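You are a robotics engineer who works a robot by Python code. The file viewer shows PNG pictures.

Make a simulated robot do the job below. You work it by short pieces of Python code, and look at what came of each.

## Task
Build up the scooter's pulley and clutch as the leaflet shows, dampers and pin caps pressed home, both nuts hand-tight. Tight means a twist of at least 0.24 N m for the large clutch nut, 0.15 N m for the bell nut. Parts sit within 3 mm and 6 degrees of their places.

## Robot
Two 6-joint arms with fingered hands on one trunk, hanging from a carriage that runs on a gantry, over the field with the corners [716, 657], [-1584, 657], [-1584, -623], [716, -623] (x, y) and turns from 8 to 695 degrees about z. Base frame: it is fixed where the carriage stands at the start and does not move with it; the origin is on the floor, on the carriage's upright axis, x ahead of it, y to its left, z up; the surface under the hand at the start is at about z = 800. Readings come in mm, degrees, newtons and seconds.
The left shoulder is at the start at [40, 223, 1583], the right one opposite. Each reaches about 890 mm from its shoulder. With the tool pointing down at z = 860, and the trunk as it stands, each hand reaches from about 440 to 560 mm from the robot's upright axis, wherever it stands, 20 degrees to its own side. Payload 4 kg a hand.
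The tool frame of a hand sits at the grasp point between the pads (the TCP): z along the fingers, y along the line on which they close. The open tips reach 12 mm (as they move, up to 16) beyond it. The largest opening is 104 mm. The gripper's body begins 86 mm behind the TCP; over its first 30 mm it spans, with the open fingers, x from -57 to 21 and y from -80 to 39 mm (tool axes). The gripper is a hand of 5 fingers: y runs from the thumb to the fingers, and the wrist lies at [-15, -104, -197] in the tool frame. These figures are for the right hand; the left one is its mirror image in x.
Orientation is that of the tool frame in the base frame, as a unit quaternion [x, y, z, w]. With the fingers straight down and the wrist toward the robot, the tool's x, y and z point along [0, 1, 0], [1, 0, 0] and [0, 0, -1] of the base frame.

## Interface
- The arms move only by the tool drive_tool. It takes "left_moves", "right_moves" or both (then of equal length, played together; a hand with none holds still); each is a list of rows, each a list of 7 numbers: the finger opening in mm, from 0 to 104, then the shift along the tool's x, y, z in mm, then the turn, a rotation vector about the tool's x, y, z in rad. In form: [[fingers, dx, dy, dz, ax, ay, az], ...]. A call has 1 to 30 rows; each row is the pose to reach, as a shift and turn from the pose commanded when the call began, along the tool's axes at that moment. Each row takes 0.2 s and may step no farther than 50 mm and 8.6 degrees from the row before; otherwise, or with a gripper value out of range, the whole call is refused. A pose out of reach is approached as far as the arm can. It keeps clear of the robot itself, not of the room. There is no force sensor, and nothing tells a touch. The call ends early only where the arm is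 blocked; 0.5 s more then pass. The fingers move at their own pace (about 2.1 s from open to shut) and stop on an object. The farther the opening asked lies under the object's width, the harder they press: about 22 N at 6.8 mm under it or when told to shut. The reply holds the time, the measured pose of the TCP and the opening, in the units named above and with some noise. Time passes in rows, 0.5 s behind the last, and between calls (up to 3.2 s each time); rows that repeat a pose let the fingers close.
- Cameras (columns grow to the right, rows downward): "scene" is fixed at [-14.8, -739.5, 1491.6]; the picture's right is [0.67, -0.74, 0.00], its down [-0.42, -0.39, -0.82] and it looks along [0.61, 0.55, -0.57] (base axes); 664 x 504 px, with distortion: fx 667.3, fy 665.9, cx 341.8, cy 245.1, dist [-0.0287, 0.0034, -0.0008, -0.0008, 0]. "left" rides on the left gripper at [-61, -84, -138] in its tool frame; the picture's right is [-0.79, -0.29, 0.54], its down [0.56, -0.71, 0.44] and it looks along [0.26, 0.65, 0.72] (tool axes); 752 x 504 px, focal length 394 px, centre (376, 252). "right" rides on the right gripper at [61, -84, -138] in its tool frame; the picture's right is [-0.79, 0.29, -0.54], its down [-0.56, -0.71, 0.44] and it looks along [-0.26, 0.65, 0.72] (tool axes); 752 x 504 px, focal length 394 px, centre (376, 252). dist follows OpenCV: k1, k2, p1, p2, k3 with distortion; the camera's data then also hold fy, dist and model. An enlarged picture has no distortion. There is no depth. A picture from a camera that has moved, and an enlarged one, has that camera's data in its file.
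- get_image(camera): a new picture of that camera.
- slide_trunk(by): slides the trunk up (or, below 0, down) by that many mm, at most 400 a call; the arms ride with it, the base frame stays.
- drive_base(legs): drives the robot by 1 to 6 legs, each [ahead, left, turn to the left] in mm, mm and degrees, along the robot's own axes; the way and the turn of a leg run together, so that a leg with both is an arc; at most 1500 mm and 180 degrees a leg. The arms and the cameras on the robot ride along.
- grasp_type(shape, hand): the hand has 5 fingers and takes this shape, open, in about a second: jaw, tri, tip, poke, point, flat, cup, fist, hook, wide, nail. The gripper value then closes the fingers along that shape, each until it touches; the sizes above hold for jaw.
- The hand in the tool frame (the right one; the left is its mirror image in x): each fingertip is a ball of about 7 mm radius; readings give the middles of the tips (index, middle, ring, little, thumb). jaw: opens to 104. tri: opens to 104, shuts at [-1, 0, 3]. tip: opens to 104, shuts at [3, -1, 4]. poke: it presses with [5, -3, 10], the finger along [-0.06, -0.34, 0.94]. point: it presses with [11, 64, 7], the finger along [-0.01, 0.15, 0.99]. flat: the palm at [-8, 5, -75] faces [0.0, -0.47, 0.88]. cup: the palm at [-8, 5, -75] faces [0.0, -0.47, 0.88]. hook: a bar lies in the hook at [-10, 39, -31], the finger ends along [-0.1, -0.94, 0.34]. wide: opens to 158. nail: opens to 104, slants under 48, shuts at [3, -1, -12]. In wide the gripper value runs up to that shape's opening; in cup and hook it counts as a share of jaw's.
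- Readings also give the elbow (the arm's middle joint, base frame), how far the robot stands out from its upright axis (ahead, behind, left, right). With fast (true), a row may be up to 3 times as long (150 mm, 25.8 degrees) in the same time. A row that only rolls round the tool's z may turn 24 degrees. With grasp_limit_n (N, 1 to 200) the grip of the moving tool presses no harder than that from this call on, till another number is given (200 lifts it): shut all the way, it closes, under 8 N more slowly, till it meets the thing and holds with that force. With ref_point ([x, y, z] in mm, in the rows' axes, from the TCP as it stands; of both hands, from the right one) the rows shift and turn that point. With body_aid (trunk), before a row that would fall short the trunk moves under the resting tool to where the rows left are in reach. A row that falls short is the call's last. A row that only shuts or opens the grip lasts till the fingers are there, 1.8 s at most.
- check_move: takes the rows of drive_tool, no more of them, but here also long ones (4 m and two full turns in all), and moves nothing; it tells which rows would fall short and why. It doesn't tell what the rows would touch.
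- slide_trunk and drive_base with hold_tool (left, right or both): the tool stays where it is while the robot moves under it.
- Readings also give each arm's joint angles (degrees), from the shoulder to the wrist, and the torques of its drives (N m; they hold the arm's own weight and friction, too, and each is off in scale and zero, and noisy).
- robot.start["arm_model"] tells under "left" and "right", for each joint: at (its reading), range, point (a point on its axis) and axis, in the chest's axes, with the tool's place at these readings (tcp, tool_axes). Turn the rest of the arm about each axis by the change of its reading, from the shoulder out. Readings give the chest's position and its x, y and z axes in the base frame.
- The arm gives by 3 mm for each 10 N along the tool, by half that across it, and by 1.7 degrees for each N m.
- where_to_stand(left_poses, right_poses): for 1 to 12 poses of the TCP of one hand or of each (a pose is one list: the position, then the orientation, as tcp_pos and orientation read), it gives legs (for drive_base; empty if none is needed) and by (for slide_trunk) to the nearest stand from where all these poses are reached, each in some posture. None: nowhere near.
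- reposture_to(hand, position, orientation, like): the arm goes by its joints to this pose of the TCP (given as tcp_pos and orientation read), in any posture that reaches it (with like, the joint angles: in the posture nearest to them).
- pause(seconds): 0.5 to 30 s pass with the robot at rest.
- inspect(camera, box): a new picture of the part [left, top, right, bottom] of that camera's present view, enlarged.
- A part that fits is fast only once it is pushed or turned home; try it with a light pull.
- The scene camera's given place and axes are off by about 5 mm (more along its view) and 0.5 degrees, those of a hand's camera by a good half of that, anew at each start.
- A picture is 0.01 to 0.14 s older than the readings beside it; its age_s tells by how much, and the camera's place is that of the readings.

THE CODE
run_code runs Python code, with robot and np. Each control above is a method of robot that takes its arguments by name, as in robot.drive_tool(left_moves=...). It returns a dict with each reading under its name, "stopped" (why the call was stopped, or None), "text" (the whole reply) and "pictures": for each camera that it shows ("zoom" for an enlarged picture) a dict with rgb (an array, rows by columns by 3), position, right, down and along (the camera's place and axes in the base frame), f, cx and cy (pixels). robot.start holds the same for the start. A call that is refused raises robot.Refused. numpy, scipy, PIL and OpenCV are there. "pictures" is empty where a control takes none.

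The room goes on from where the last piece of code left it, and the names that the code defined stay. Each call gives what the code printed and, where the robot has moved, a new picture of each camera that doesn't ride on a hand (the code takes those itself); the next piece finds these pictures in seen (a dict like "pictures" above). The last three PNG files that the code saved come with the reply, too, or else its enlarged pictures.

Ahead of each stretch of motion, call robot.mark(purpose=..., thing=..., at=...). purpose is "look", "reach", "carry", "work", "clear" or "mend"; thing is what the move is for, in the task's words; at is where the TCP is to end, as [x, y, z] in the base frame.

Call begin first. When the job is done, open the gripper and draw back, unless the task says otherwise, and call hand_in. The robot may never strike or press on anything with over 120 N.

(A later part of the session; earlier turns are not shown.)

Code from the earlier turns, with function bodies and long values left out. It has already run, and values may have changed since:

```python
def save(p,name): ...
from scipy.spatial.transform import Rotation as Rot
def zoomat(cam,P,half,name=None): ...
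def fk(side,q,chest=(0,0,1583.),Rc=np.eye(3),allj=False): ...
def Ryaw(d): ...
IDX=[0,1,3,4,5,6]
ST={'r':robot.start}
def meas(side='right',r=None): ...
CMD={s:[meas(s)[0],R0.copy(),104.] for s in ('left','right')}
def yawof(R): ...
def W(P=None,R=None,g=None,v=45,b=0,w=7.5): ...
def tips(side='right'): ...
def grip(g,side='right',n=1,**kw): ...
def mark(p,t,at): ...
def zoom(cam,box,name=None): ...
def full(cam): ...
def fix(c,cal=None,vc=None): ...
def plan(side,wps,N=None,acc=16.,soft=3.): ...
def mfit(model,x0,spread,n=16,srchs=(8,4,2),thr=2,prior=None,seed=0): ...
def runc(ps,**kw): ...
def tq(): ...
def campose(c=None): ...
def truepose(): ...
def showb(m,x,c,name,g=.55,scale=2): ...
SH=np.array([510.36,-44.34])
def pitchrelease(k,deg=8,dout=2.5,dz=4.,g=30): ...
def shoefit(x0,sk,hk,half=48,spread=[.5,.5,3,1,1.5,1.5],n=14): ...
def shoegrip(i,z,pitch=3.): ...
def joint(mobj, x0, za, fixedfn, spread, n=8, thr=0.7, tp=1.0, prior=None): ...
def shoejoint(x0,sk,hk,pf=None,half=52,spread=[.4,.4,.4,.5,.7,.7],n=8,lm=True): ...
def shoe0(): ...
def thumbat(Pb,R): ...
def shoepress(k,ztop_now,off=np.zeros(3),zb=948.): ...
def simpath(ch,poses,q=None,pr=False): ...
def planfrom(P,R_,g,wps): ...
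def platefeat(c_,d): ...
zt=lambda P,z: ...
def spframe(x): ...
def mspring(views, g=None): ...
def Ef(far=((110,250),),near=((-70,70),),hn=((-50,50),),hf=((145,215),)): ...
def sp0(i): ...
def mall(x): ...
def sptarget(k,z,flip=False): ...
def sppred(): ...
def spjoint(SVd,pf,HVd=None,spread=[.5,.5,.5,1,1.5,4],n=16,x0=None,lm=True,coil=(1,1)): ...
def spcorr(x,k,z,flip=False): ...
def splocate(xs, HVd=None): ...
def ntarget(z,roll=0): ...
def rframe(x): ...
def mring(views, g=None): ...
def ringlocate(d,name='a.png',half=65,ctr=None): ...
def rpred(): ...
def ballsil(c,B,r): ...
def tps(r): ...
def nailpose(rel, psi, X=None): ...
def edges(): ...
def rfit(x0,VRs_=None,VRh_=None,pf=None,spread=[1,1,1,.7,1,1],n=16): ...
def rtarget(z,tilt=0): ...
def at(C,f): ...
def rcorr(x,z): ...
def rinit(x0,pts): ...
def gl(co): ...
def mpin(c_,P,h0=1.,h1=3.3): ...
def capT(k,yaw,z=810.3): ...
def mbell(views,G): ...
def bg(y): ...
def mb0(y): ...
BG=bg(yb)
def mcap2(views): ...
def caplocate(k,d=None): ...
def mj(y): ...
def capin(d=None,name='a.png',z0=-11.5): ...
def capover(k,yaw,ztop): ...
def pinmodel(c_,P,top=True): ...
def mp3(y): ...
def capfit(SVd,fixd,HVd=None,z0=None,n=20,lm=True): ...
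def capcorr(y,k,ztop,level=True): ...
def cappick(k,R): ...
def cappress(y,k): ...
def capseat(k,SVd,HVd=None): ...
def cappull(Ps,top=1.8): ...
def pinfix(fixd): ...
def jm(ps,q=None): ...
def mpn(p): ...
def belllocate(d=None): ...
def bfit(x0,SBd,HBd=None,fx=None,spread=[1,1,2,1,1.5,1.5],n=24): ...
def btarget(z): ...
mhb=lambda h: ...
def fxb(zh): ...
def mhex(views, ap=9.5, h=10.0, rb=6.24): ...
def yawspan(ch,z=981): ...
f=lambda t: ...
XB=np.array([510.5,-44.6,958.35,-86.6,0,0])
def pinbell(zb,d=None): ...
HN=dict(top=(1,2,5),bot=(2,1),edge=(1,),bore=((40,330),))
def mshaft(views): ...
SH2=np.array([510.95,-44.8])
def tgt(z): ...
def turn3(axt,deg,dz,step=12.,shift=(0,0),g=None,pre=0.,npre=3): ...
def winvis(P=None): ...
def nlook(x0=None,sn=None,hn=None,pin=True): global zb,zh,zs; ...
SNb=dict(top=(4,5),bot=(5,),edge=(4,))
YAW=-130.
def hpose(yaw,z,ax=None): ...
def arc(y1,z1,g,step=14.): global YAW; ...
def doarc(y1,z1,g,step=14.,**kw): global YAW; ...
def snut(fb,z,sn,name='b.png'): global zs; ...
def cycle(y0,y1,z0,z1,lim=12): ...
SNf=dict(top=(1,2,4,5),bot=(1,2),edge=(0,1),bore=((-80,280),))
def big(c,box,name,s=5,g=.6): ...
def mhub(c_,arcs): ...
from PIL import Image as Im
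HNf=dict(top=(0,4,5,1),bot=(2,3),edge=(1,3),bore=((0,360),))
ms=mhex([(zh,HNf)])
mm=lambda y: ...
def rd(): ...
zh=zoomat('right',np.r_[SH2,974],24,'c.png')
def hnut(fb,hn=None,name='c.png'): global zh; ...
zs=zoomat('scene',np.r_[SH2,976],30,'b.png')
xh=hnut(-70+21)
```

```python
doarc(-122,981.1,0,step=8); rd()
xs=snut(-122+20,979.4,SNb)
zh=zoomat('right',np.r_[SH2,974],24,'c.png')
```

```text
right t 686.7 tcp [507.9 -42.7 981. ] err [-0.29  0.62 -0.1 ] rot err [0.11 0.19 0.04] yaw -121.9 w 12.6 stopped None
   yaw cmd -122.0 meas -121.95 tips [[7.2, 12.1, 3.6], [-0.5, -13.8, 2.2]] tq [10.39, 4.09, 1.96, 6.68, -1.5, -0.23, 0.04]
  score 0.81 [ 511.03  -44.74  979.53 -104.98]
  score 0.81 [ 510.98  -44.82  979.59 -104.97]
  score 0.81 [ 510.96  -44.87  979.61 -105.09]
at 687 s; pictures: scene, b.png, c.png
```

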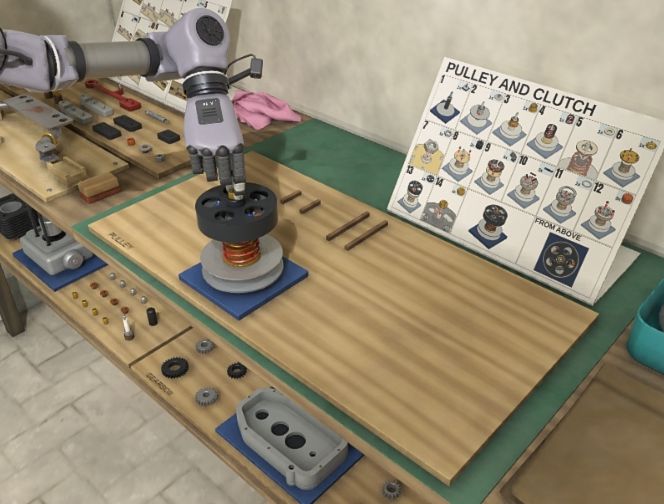

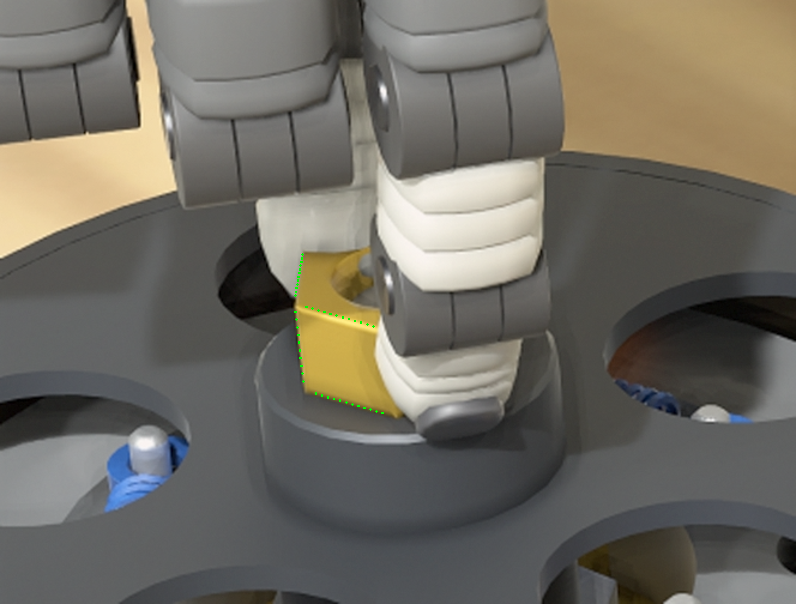

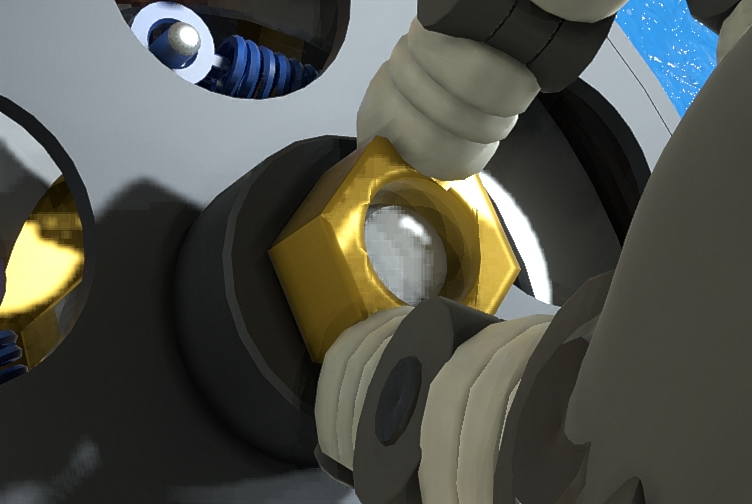

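```python
grip(32,quiet=True); doarc(58,981.3,32,step=16); rd()
grip(0,grasp_limit_n=22); rd()
xh=hnut(75,name='a.png')
doarc(18,981.1,0,step=6); rd()
xh=hnut(18+22)
zs=zoomat('scene',np.r_[SH2,976],30,'b.png')
```

```text
right t 691.7 tcp [514.3 -46.  981.4] err [-0.39 -0.38  0.1 ] rot err [ 0.16  0.33 -0.16] yaw 57.8 w 32.6 stopped None
   yaw cmd 58.0 meas 57.82 tips [[6.1, 22.0, 3.7], [0.3, -24.3, 2.7]] tq [8.79, 11.82, 1.42, 5.31, -0.06, 0.27, 0.07]
right t 693.4 tcp [515.  -44.1 981.3] err [0.31 1.52 0.  ] rot err [ 0.16  0.33 -0.19] yaw 57.8 w 14.2 stopped None
   yaw cmd 58.0 meas 57.79 tips [[5.4, 11.4, 3.5], [-1.0, -15.9, 2.7]] tq [8.52, 13.6, 1.97, 5.16, -0.38, 0.44, -0.07]
  score 0.76 [-2.43  0.91  0.87]
  score 0.76 [-2.43  0.91  0.88]
  score 0.76 [-2.43  0.91  0.88]
  score 0.70 [510.21 -44.66 980.    77.55]
  score 0.69 [510.39 -44.56 979.7   77.48]
  score 0.69 [510.38 -44.56 979.72  77.51]
nut bearing 77.6  minus hand yaw 19.8 tcp [512.69 -44.72 980.96]
right t 695.7 tcp [514.4 -46.9 982.3] err [1.21 0.54 1.2 ] rot err [0.11 0.58 0.48] yaw 18.5 w 12.0 stopped None
   yaw cmd 18.0 meas 18.47 tips [[5.4, 11.4, 3.5], [-1.0, -15.9, 2.7]] tq [4.26, 10.97, 2.18, 5.08, -0.8, 0.6, -0.06]
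  score 0.57 [-0.08  1.81  1.04]
  score 0.57 [-0.1   1.78  1.1 ]
  score 0.57 [-0.07  1.81  1.02]
  score 0.73 [510.14 -44.29 979.86  39.15]
  score 0.73 [510.07 -44.28 979.96  39.13]
  score 0.73 [510.13 -44.29 979.87  39.15]
nut bearing 39.2  minus hand yaw 20.8 tcp [512.34 -45.84 981.02]
at 696 s; pictures: scene, a.png, c.png, b.png
```

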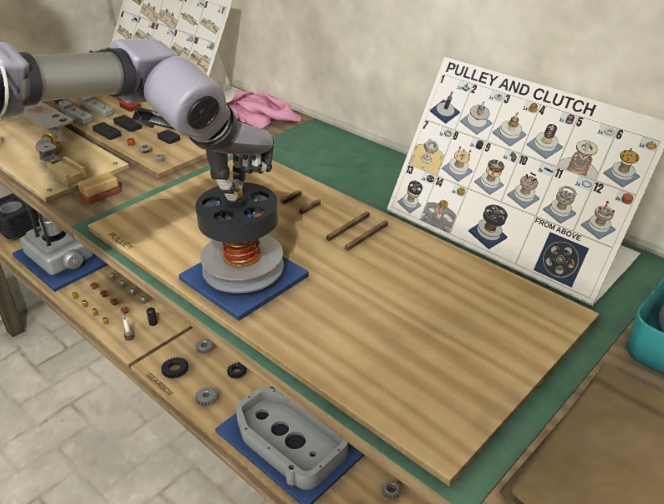

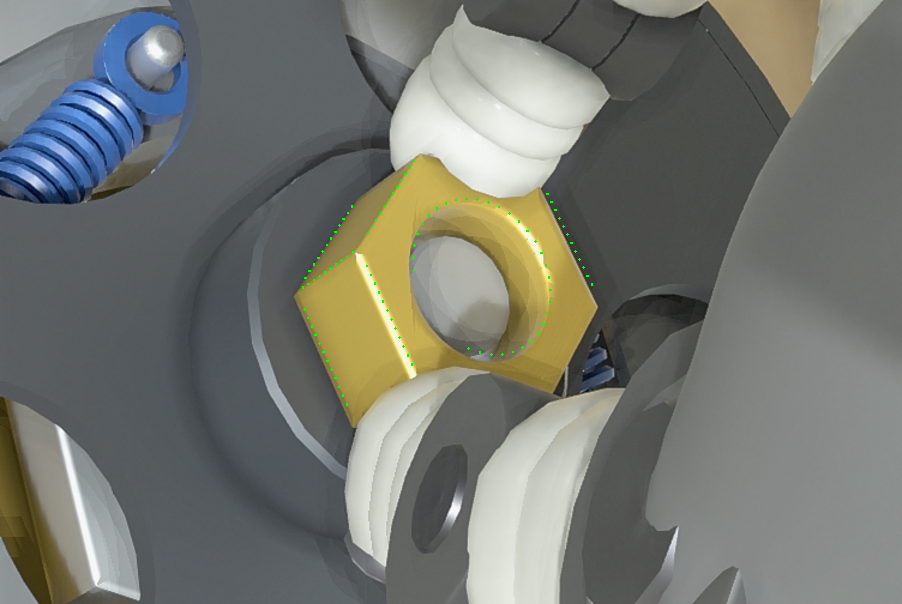

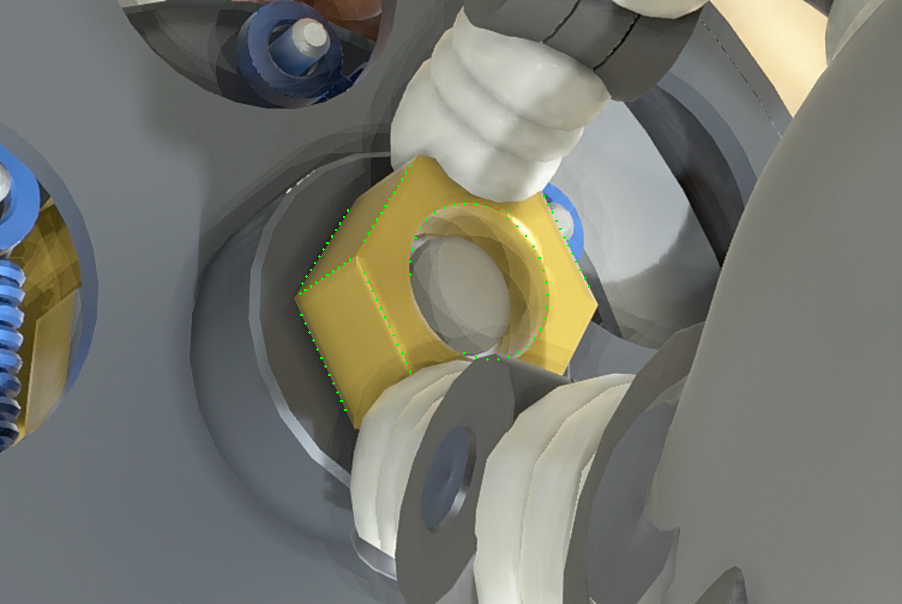

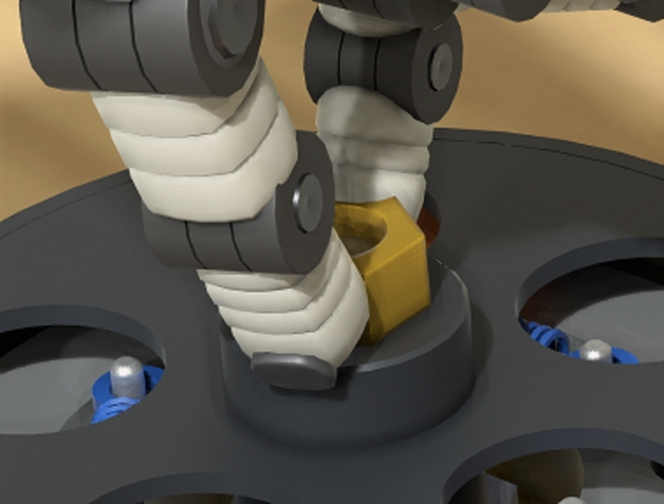

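```python
doarc(-17,981.0,0,step=6); rd()
xh=hnut(-17+24)
zs=zoomat('scene',np.r_[SH2,976],30,'b.png')
```

```text
right t 697.6 tcp [511.8 -47.6 981.1] err [0.63 0.31 0.1 ] rot err [0.22 0.3  0.48] yaw -16.5 w 11.5 stopped None
   yaw cmd -17.0 meas -16.53 tips [[5.4, 11.4, 3.5], [-4.4, -15.3, 2.0]] tq [3.05, 9.1, 2.23, 5.9, -1.44, 0.07, 0.06]
  score 0.52 [-0.75  0.77  0.5 ]
  score 0.52 [-0.82  0.78  0.6 ]
  score 0.52 [-0.78  0.78  0.54]
  score 0.76 [510.23 -44.11 979.65  17.97]
  score 0.76 [510.24 -44.12 979.63  17.98]
  score 0.76 [510.26 -44.14 979.59  18.03]
nut bearing 18.0  minus hand yaw 34.6 tcp [511.59 -45.42 980.9 ]
at 698 s; pictures: scene, c.png, b.png
```

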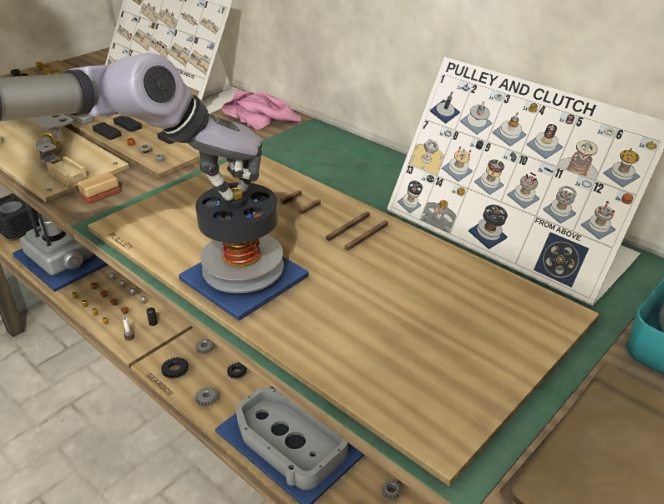

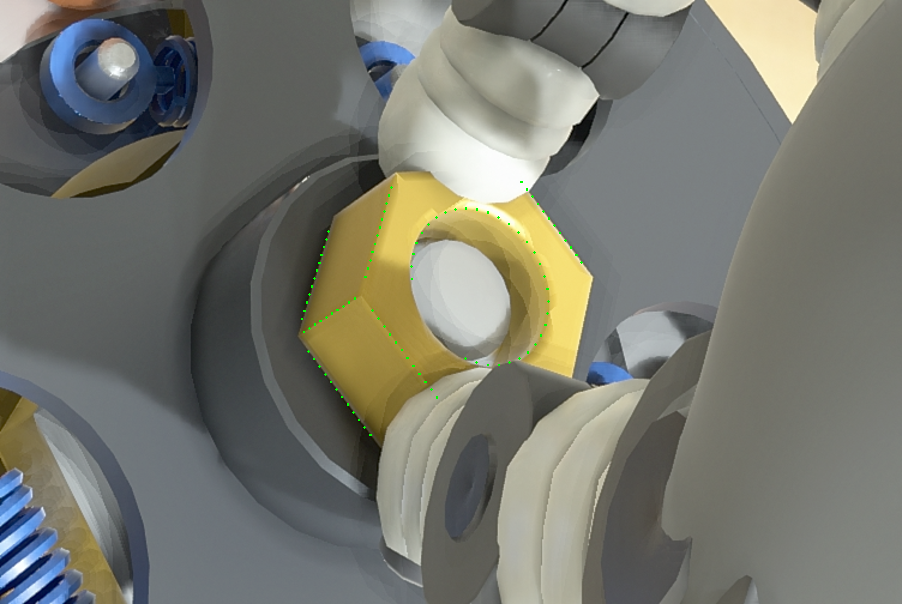

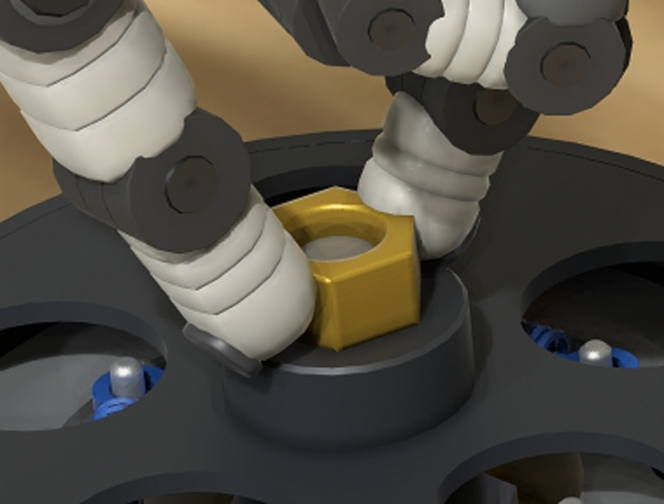

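```python
r=robot.get_image(camera='right'); print([k for k in r.keys()]); print(r['text'][:600])
zb=zoomat('right',XB[:3]+truepose()[1]@np.array([15,0,0]),62)
mh=mbell([(zb,{'top':((-128,22),),'win':winvis(),'hubtop':((-80,60),)})],BG)
t=mfit(lambda t: mh(XB-np.r_[t,0,0]),np.zeros(4),[1.5,1.5,1.5,8],n=30,thr=.5,prior=[3,3,3,12]); showb(mh,XB-np.r_[t,0,0],zb,'a.png',g=.7,scale=1.2)
print('bell yaw',XB[3]-t[3])
```

```text
['stopped', 'text', 'taken', 'pictures']
taken
  score 0.86 [-0.   -0.01  0.08  4.63]
  score 0.86 [-0.02 -0.01  0.11  4.62]
  score 0.86 [-0.   -0.01  0.08  4.62]
bell yaw -90.02573234976597
at 698 s; pictures: a.png
```

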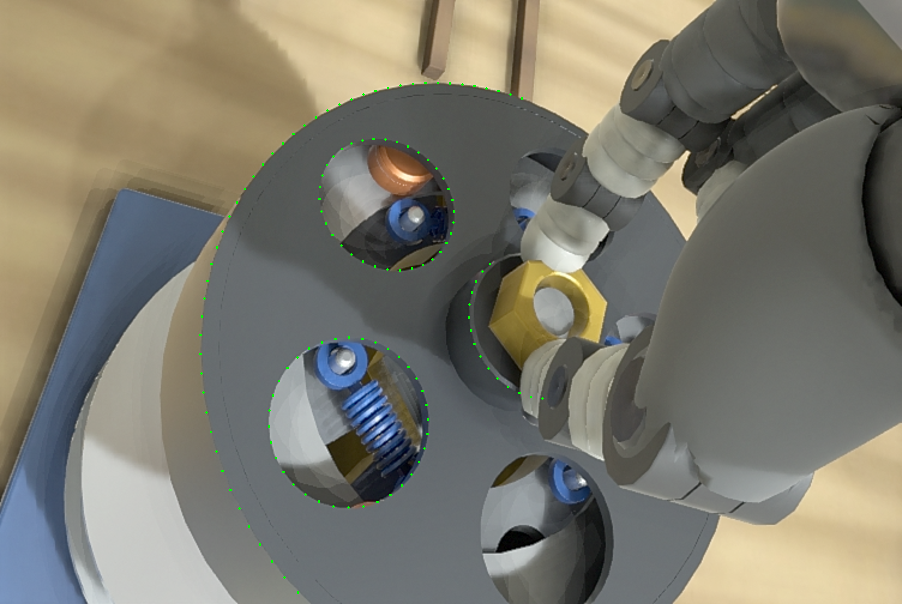

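```python
def avg(n=10):
    T=[];Y=[];Q=[];F=[]
    for i in range(n):
        r=robot.pause(seconds=.5); ST['r']=r; T.append(r['right_joint torques']); Y.append(yawof(meas()[1])); Q.append(r['right_joint angles']); F.append(tips()[[0,4]])
    T=np.array(T); print('tq',T.mean(0),'sd',T.std(0),'yaw',np.mean(Y),np.std(Y),'cmd',YAW); print(np.mean(F,0).tolist(),r['right_grip_width']); return T.mean(0),np.mean(Q,0),np.mean(Y)
A1=avg(8)
```

```text
tq [ 2.9   8.41  1.96  6.65 -0.99  0.35  0.11] sd [0.2  0.81 0.26 0.48 0.2  0.17 0.09] yaw -16.6224210804479 0.07427564668338625 cmd -17
[[5.3999999999999995, 11.400000000000002, 3.5], [-1.3, -15.625, 1.9499999999999997]] 11.4
at 702 s; pictures: scene
```

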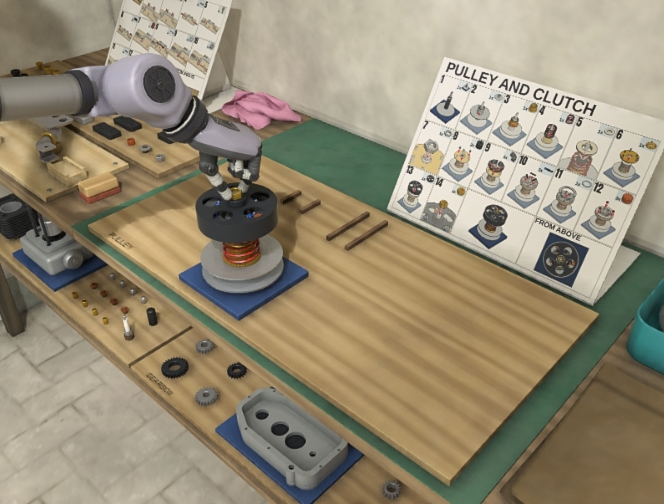

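```python
XB[3]=-90.0
xh=hnut(18,name='a.png')
doarc(-29,980.9,0,step=4); rd()
xh=hnut(13)
A2=avg(6)
zs=zoomat('scene',np.r_[SH2,976],30,'b.png')
```

```text
score 0.83 [ 0.46  0.41 -0.77]
  score 0.83 [ 0.46  0.41 -0.77]
  score 0.83 [ 0.47  0.41 -0.78]
  score 0.70 [510.4  -44.34 979.29   8.85]
  score 0.68 [510.41 -44.34 979.29   8.73]
  score 0.68 [510.42 -44.35 979.27   8.74]
nut bearing 8.8  minus hand yaw 25.5 tcp [510.87 -47.11 981.19]
right t 703.0 tcp [511.9 -47.7 981.8] err [1.44 0.08 0.9 ] rot err [-0.13  0.21  0.73] yaw -28.3 w 11.4 stopped None
   yaw cmd -29.0 meas -28.26 tips [[5.4, 11.4, 3.5], [-1.3, -16.0, 1.5]] tq [3.68, 6.78, 2.1, 6.0, -0.99, -0.05, 0.26]
  score 0.79 [-0.15  0.49  0.77]
  score 0.79 [-0.15  0.5   0.79]
  score 0.79 [-0.15  0.49  0.78]
  score 0.68 [510.25 -44.24 979.46   2.56]
  score 0.68 [510.19 -44.18 979.57   2.62]
  score 0.68 [510.25 -44.25 979.45   2.57]
nut bearing 2.6  minus hand yaw 30.9 tcp [510.41 -46.45 981.25]
tq [ 2.75  7.26  2.1   6.66 -1.01  0.05  0.14] sd [0.14 0.2  0.16 0.31 0.03 0.03 0.02] yaw -28.254313057408726 0.0 cmd -29
[[5.3999999999999995, 11.4, 3.5], [-1.3, -16.0, 1.5]] 11.4
at 706 s; pictures: scene, a.png, c.png, b.png
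```

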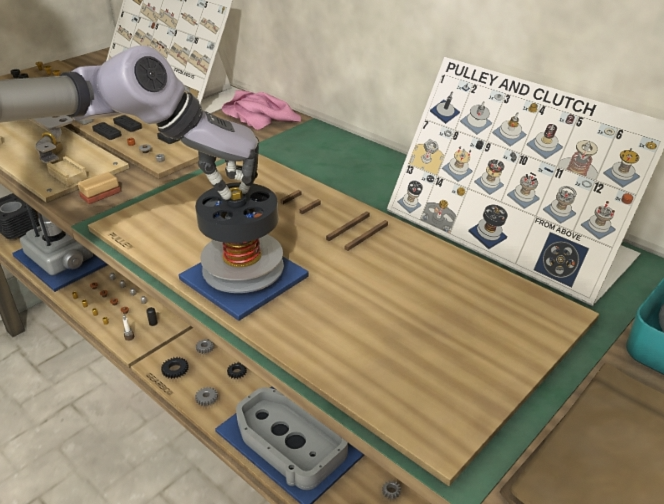

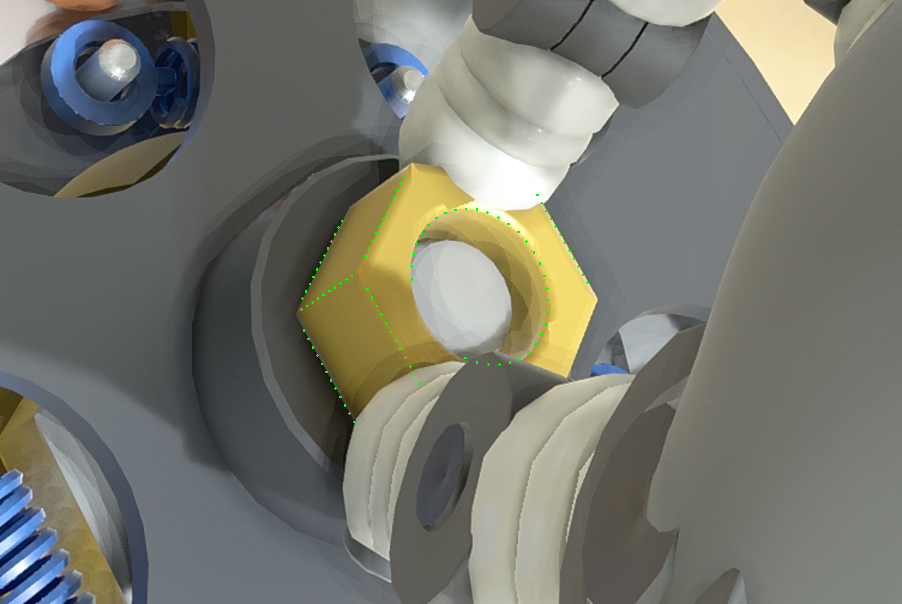

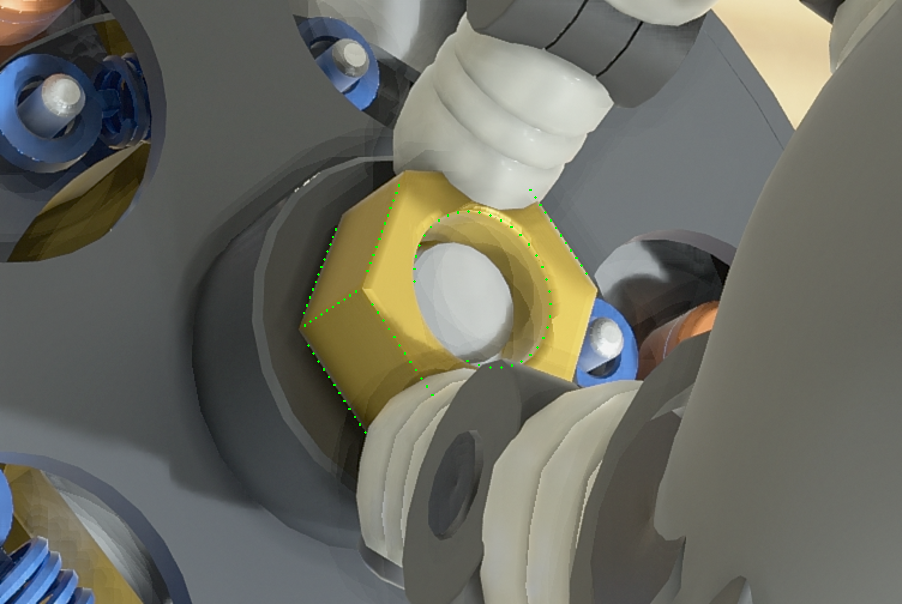

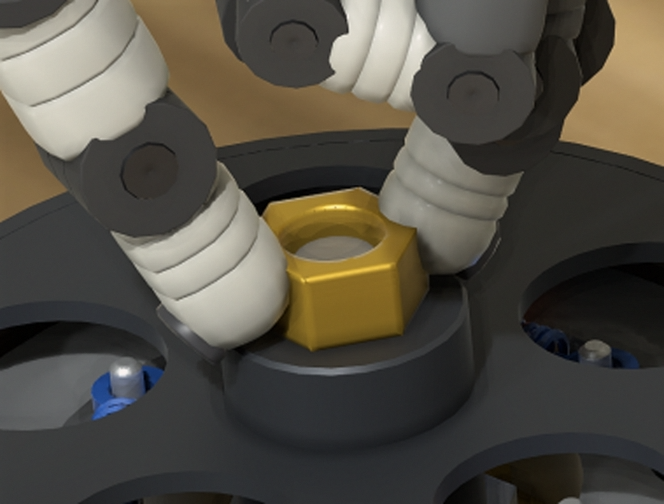

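```python
def bellyaw():
    zb=zoomat('right',XB[:3]+truepose()[1]@np.array([15,0,0]),62)
    mh=mbell([(zb,{'top':((-128,22),),'win':winvis(),'hubtop':((-80,60),)})],BG)
    t=mfit(lambda t: mh(XB-np.r_[t,0,0]),np.zeros(4),[1.5,1.5,1.5,6],n=20,thr=.5,prior=[3,3,3,12]); print('bell yaw %.1f'%(XB[3]-t[3])); return XB[3]-t[3]
bellyaw(); xh=hnut(-2)
```

```text
score 0.83 [ 0.14 -0.04 -0.16  0.29]
  score 0.83 [ 0.14 -0.04 -0.16  0.3 ]
  score 0.83 [ 0.14 -0.04 -0.16  0.3 ]
bell yaw -90.3
  score 0.78 [-0.02  0.02 -0.  ]
  score 0.78 [-0.01  0.01 -0.01]
  score 0.78 [-0.01  0.01 -0.02]
  score 0.69 [510.26 -44.25 979.48   2.38]
  score 0.69 [510.28 -44.27 979.45   2.39]
  score 0.69 [510.25 -44.24 979.5    2.37]
nut bearing 2.4  minus hand yaw 30.7 tcp [510.4  -46.59 981.28]
at 706 s; pictures: c.png
```

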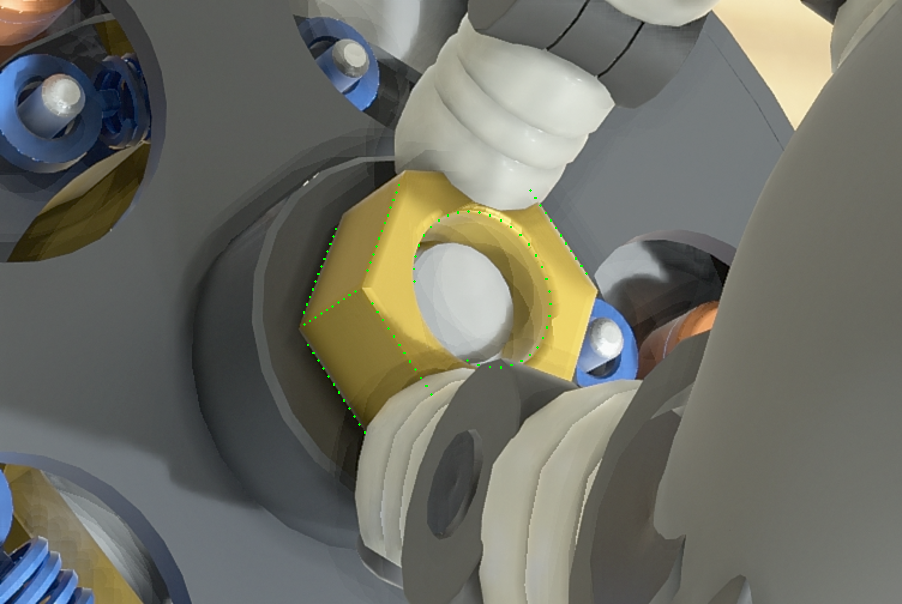

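```python
doarc(-43,980.8,0,step=4); rd()
xh=hnut(-3,name='a.png')
A3=avg(5)
xh=hnut(xh[3]); bellyaw()
zs=zoomat('scene',np.r_[SH2,976],30,'b.png')
```

```text
right t 707.4 tcp [511.4 -47.3 981.7] err [1.71 0.15 0.9 ] rot err [-0.3   0.08  0.88] yaw -42.1 w 11.2 stopped None
   yaw cmd -43.0 meas -42.11 tips [[5.4, 11.4, 3.5], [-1.4, -15.9, 1.7]] tq [3.35, 5.52, 1.9, 6.19, -0.74, -0.06, 0.28]
  score 0.77 [ 0.17  0.79 -0.26]
  score 0.76 [ 0.17  0.8  -0.24]
  score 0.76 [ 0.18  0.79 -0.27]
  score 0.70 [510.38 -44.47 979.02  -5.84]
  score 0.70 [510.4  -44.5  978.97  -5.64]
  score 0.69 [510.36 -44.42 979.1   -5.87]
nut bearing -5.8  minus hand yaw 36.0 tcp [510.16 -45.95 981.32]
tq [ 3.01  5.98  2.21  6.59 -0.99 -0.14  0.26] sd [0.14 0.22 0.29 0.21 0.03 0.02 0.05] yaw -42.31863339709058 0.0 cmd -43
[[5.4, 11.4, 3.5], [-1.4, -15.9, 1.7]] 11.3
  score 0.76 [-0.39  0.45  0.77]
  score 0.75 [-0.33  0.41  0.7 ]
  score 0.75 [-0.32  0.4   0.69]
  score 0.71 [510.33 -44.53 978.83  -5.95]
  score 0.70 [510.3  -44.44 978.97  -6.  ]
  score 0.66 [510.2  -44.21 979.31  -6.21]
nut bearing -6.0  minus hand yaw 36.3 tcp [510.01 -45.87 981.31]
  score 0.79 [ 0.07 -0.06 -0.07  0.14]
  score 0.79 [ 0.07 -0.06 -0.06  0.14]
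  score 0.79 [ 0.07 -0.05 -0.05  0.14]
bell yaw -90.1
at 710 s; pictures: scene, a.png, c.png, b.png
```

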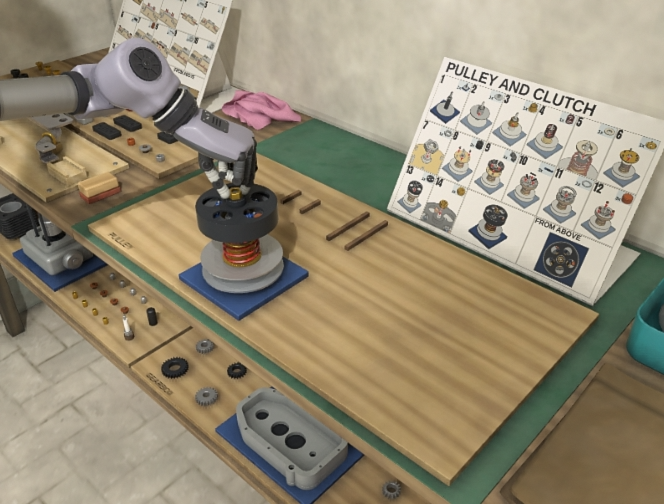

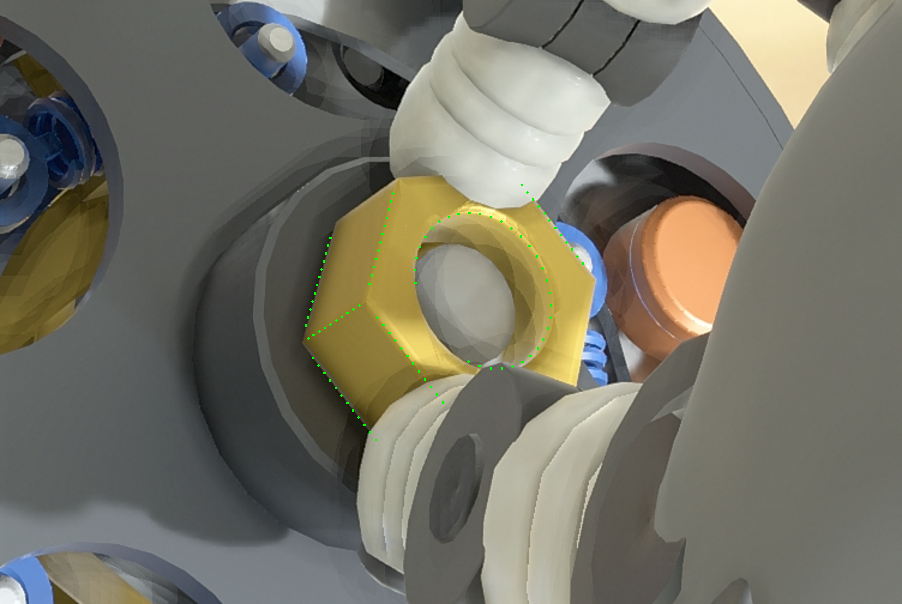

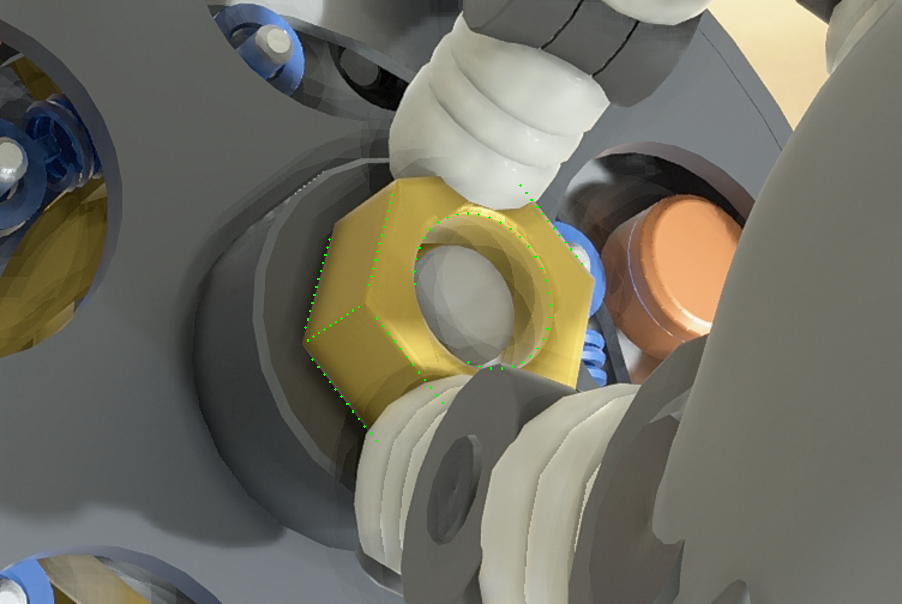

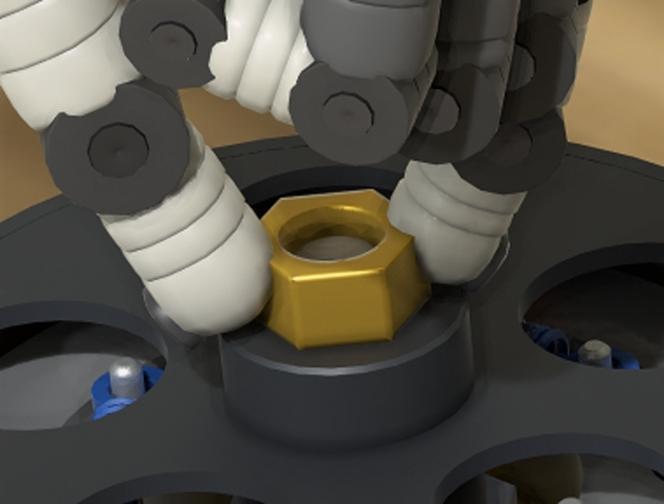

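```python
mark('clear','bell nut',[470,-45,1090])
grip(36); 
A0=avg(6)
q=A3[1]; ch=np.array(ST['r']['chest position']); P,R=fk('right',q,ch); Jm=[]
for i in IDX:
    q2=q.copy(); q2[i]+=.01; P2_,R2_=fk('right',q2,ch); w=Rot.from_matrix(R2_@R.T).as_rotvec()/np.radians(.01)
    v=(P2_-P)/np.radians(.01); v=v+np.cross(w,R@np.array([3.3,-1.1,3])); Jm.append(np.r_[v/1000,w])
Jm=np.array(Jm); print(np.round(Jm,3)); dT=(A3[0]-A0[0])[IDX]; print('dT',dT)
sg=np.array([.4,.5,.4,.1,.1,.035]); pr=np.array([8,8,8,.08,.08,1.])
Aa=np.vstack([Jm/sg[:,None],np.diag(1/pr)]); wv=np.linalg.lstsq(Aa,np.r_[dT/sg,np.zeros(6)],rcond=None)[0]
print('wrench',wv,'sd',np.sqrt(np.diag(np.linalg.inv(Aa.T@Aa))),'yaw give',A3[2]-A0[2])
xh=hnut(-6,dict(top=(0,4,5,1),bot=(2,),edge=(1,),bore=((0,360),)))
```

```text
right t 711.6 tcp [508.6 -47.1 981.4] err [-1.09  0.35  0.6 ] rot err [-0.17  0.11 -0.1 ] yaw -43.1 w 37.3 stopped None
tq [ 4.84  6.29  1.9   7.21 -1.17  0.59 -0.01] sd [0.13 0.28 0.18 0.32 0.02 0.04 0.04] yaw -43.08521166266641 0.0 cmd -43
[[7.7, 25.099999999999998, 4.3999999999999995], [0.19999999999999998, -26.5, 2.5]] 37.3
[[ 0.58 -0.    0.35 -0.   -1.   -0.  ]
 [ 0.05 -0.48  0.21 -0.97 -0.    0.24]
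 [ 0.28  0.13  0.38  0.07 -0.96  0.28]
 [-0.03  0.14 -0.11  0.98  0.01 -0.21]
 [ 0.2   0.08  0.07  0.12 -0.83  0.54]
 [ 0.04  0.02  0.01  0.48 -0.43 -0.77]]
dT [-1.84 -0.31 -0.63  0.18 -0.73  0.28]
wrench [-3.17  0.58  0.66  0.01 -0.02 -0.47] sd [1.03 0.96 1.35 0.08 0.08 0.07] yaw give 0.7665782655758306
  score 0.86 [ 0.02  0.89 -0.26]
  score 0.86 [ 0.03  0.89 -0.27]
  score 0.86 [ 0.02  0.89 -0.27]
  score 0.72 [510.15 -44.   979.78  -5.44]
  score 0.72 [510.12 -43.92 979.88  -5.48]
  score 0.71 [510.12 -43.93 979.87  -5.48]
nut bearing -5.4  minus hand yaw 37.5 tcp [508.91 -46.04 980.85]
at 715 s; pictures: scene, c.png
```

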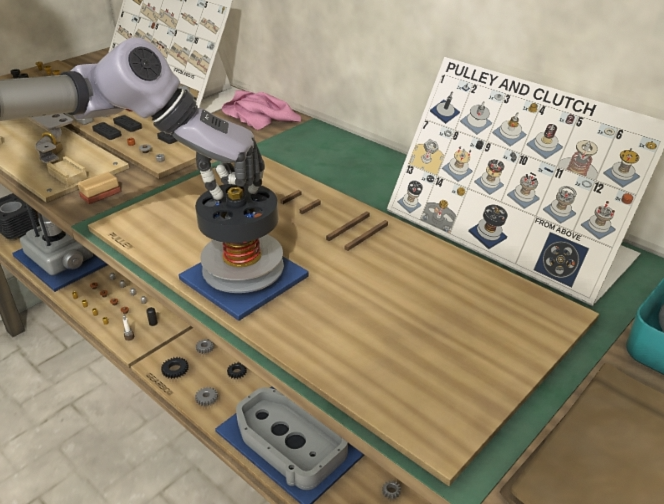

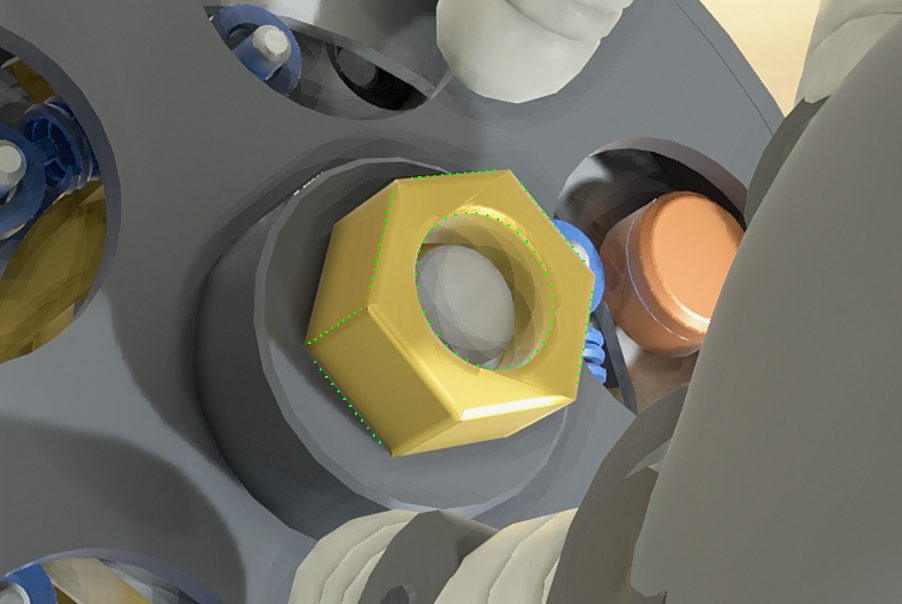

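```python
P0=CMD['right'][0].copy(); ch=np.array(ST['r']['chest position'])
ps=plan('right',[W(P0+[0,0,45],None,56,v=20,b=20),W([470,-45,1090],Ryaw(-10),104,v=30,w=6)])
print(len(ps),jm(ps)[:2]); runc(ps)
zs=zoomat('scene',np.r_[SH,900],110,'a.png'); zh=zoomat('right',np.r_[SH,950],85,'b.png'); save(full('right'),'c.png')
```

```text
12 ([2, 4, 4, 4, 5, 5, 5, 6, 4, 3, 1, 0], [20, 21, 23, 25, 29, 32, 30, 27, 26, 25, 25, 25])
right t 717.5 tcp [ 470.3  -44.6 1090.3] err [0.3 0.4 0.3] rot err [-0.15  0.18 -0.14] yaw -10.1 w 97.4 stopped None
at 719 s; pictures: scene, a.png, b.png, c.png
```

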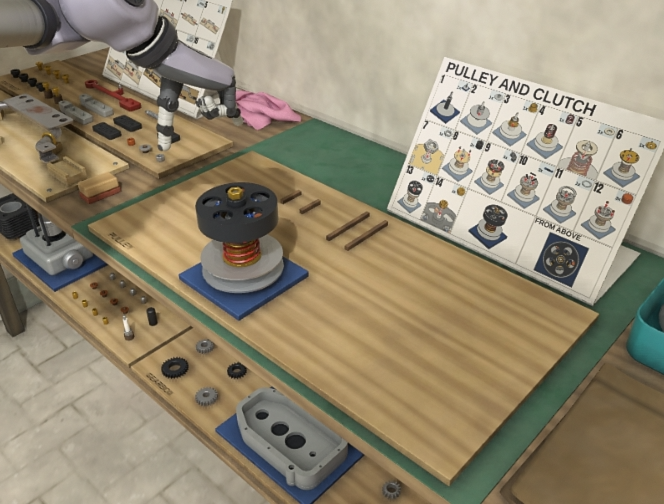

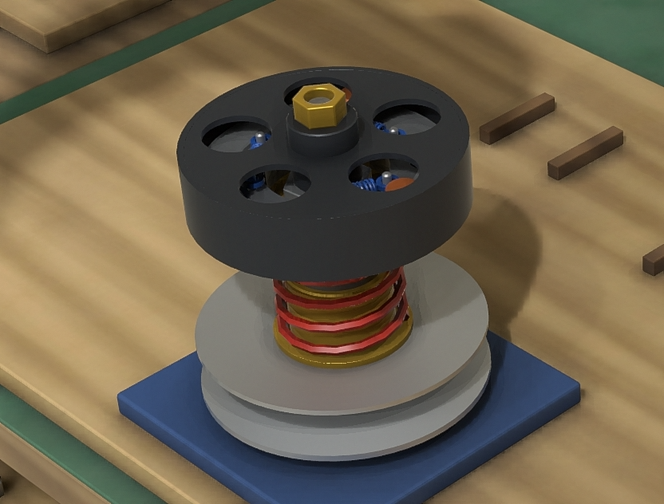

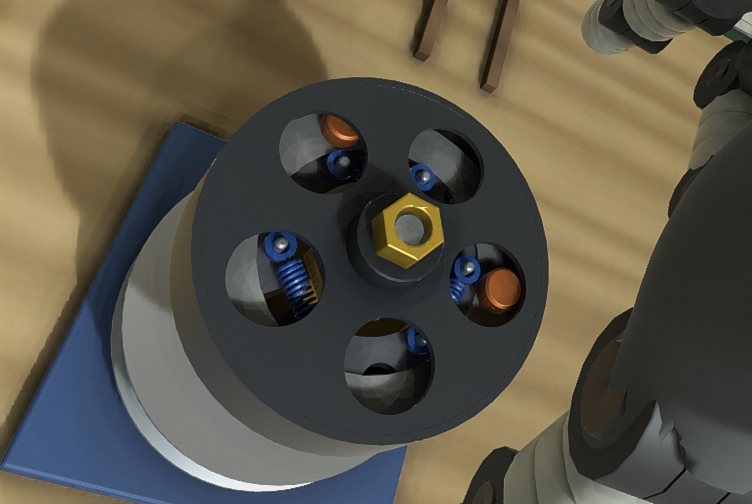

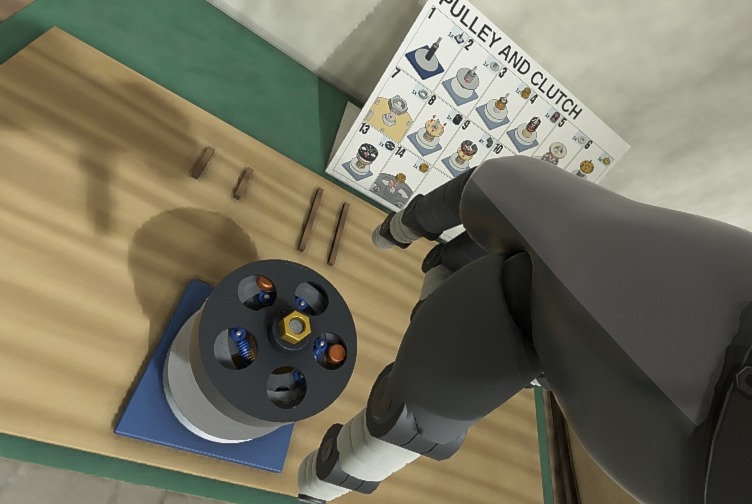

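```python
zoom('scene',[455,185,620,300],'a.png')
s0=robot.start['pictures']['scene']['rgb']; s1=full('scene')['rgb']
Im.fromarray(np.hstack([s0,s1])).save('b.png')
xs=snut(-5.5+120,979.4,SNf,'c.png'); print(xs)
```

```text
score 0.62 [511.13 -44.81 979.12 113.2 ]
  score 0.62 [511.05 -44.92 979.19 113.2 ]
  score 0.62 [511.21 -44.71 979.04 113.27]
[511.13 -44.81 979.12 113.2 ]
at 722 s; pictures: a.png, b.png, c.png
```

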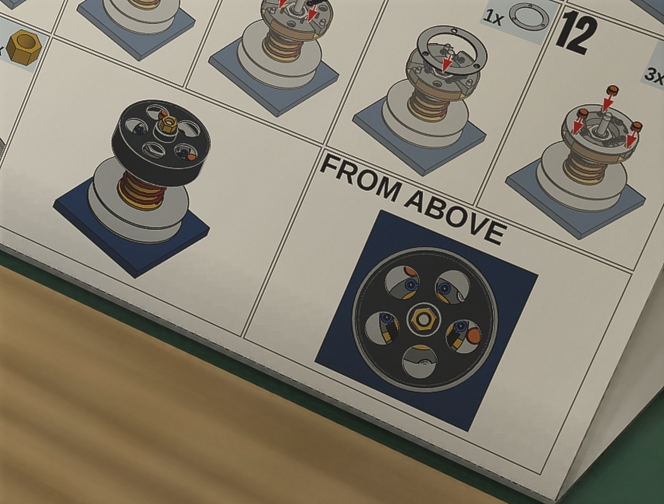

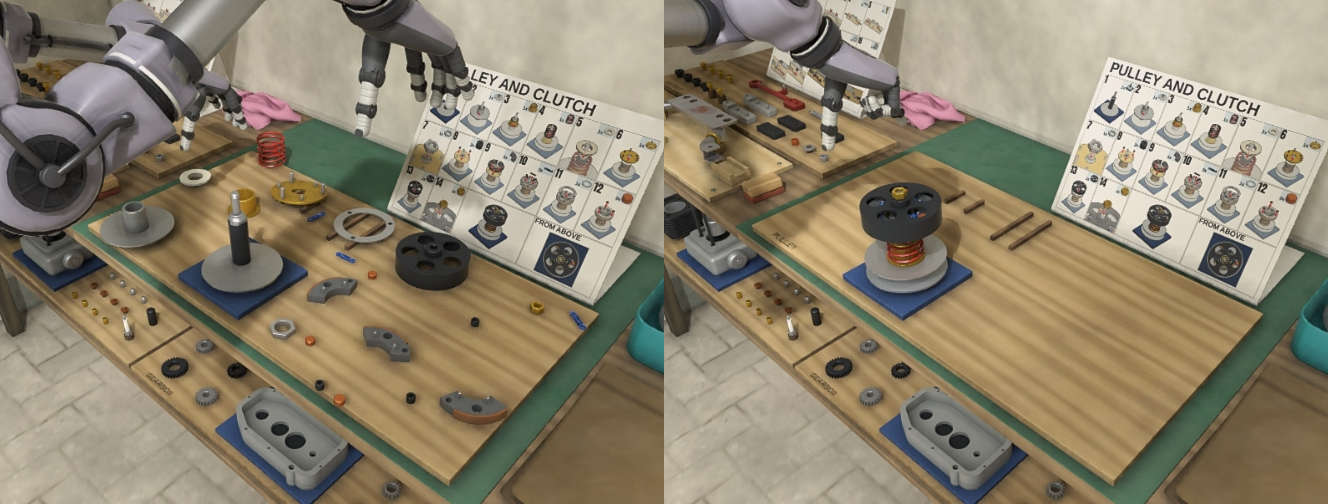

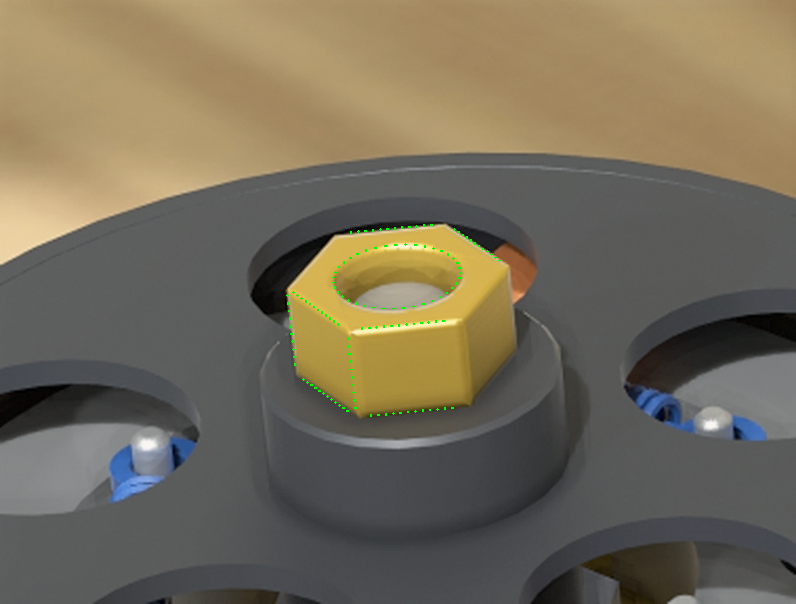

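Request:
hand_in()

```text
Handed in.
```

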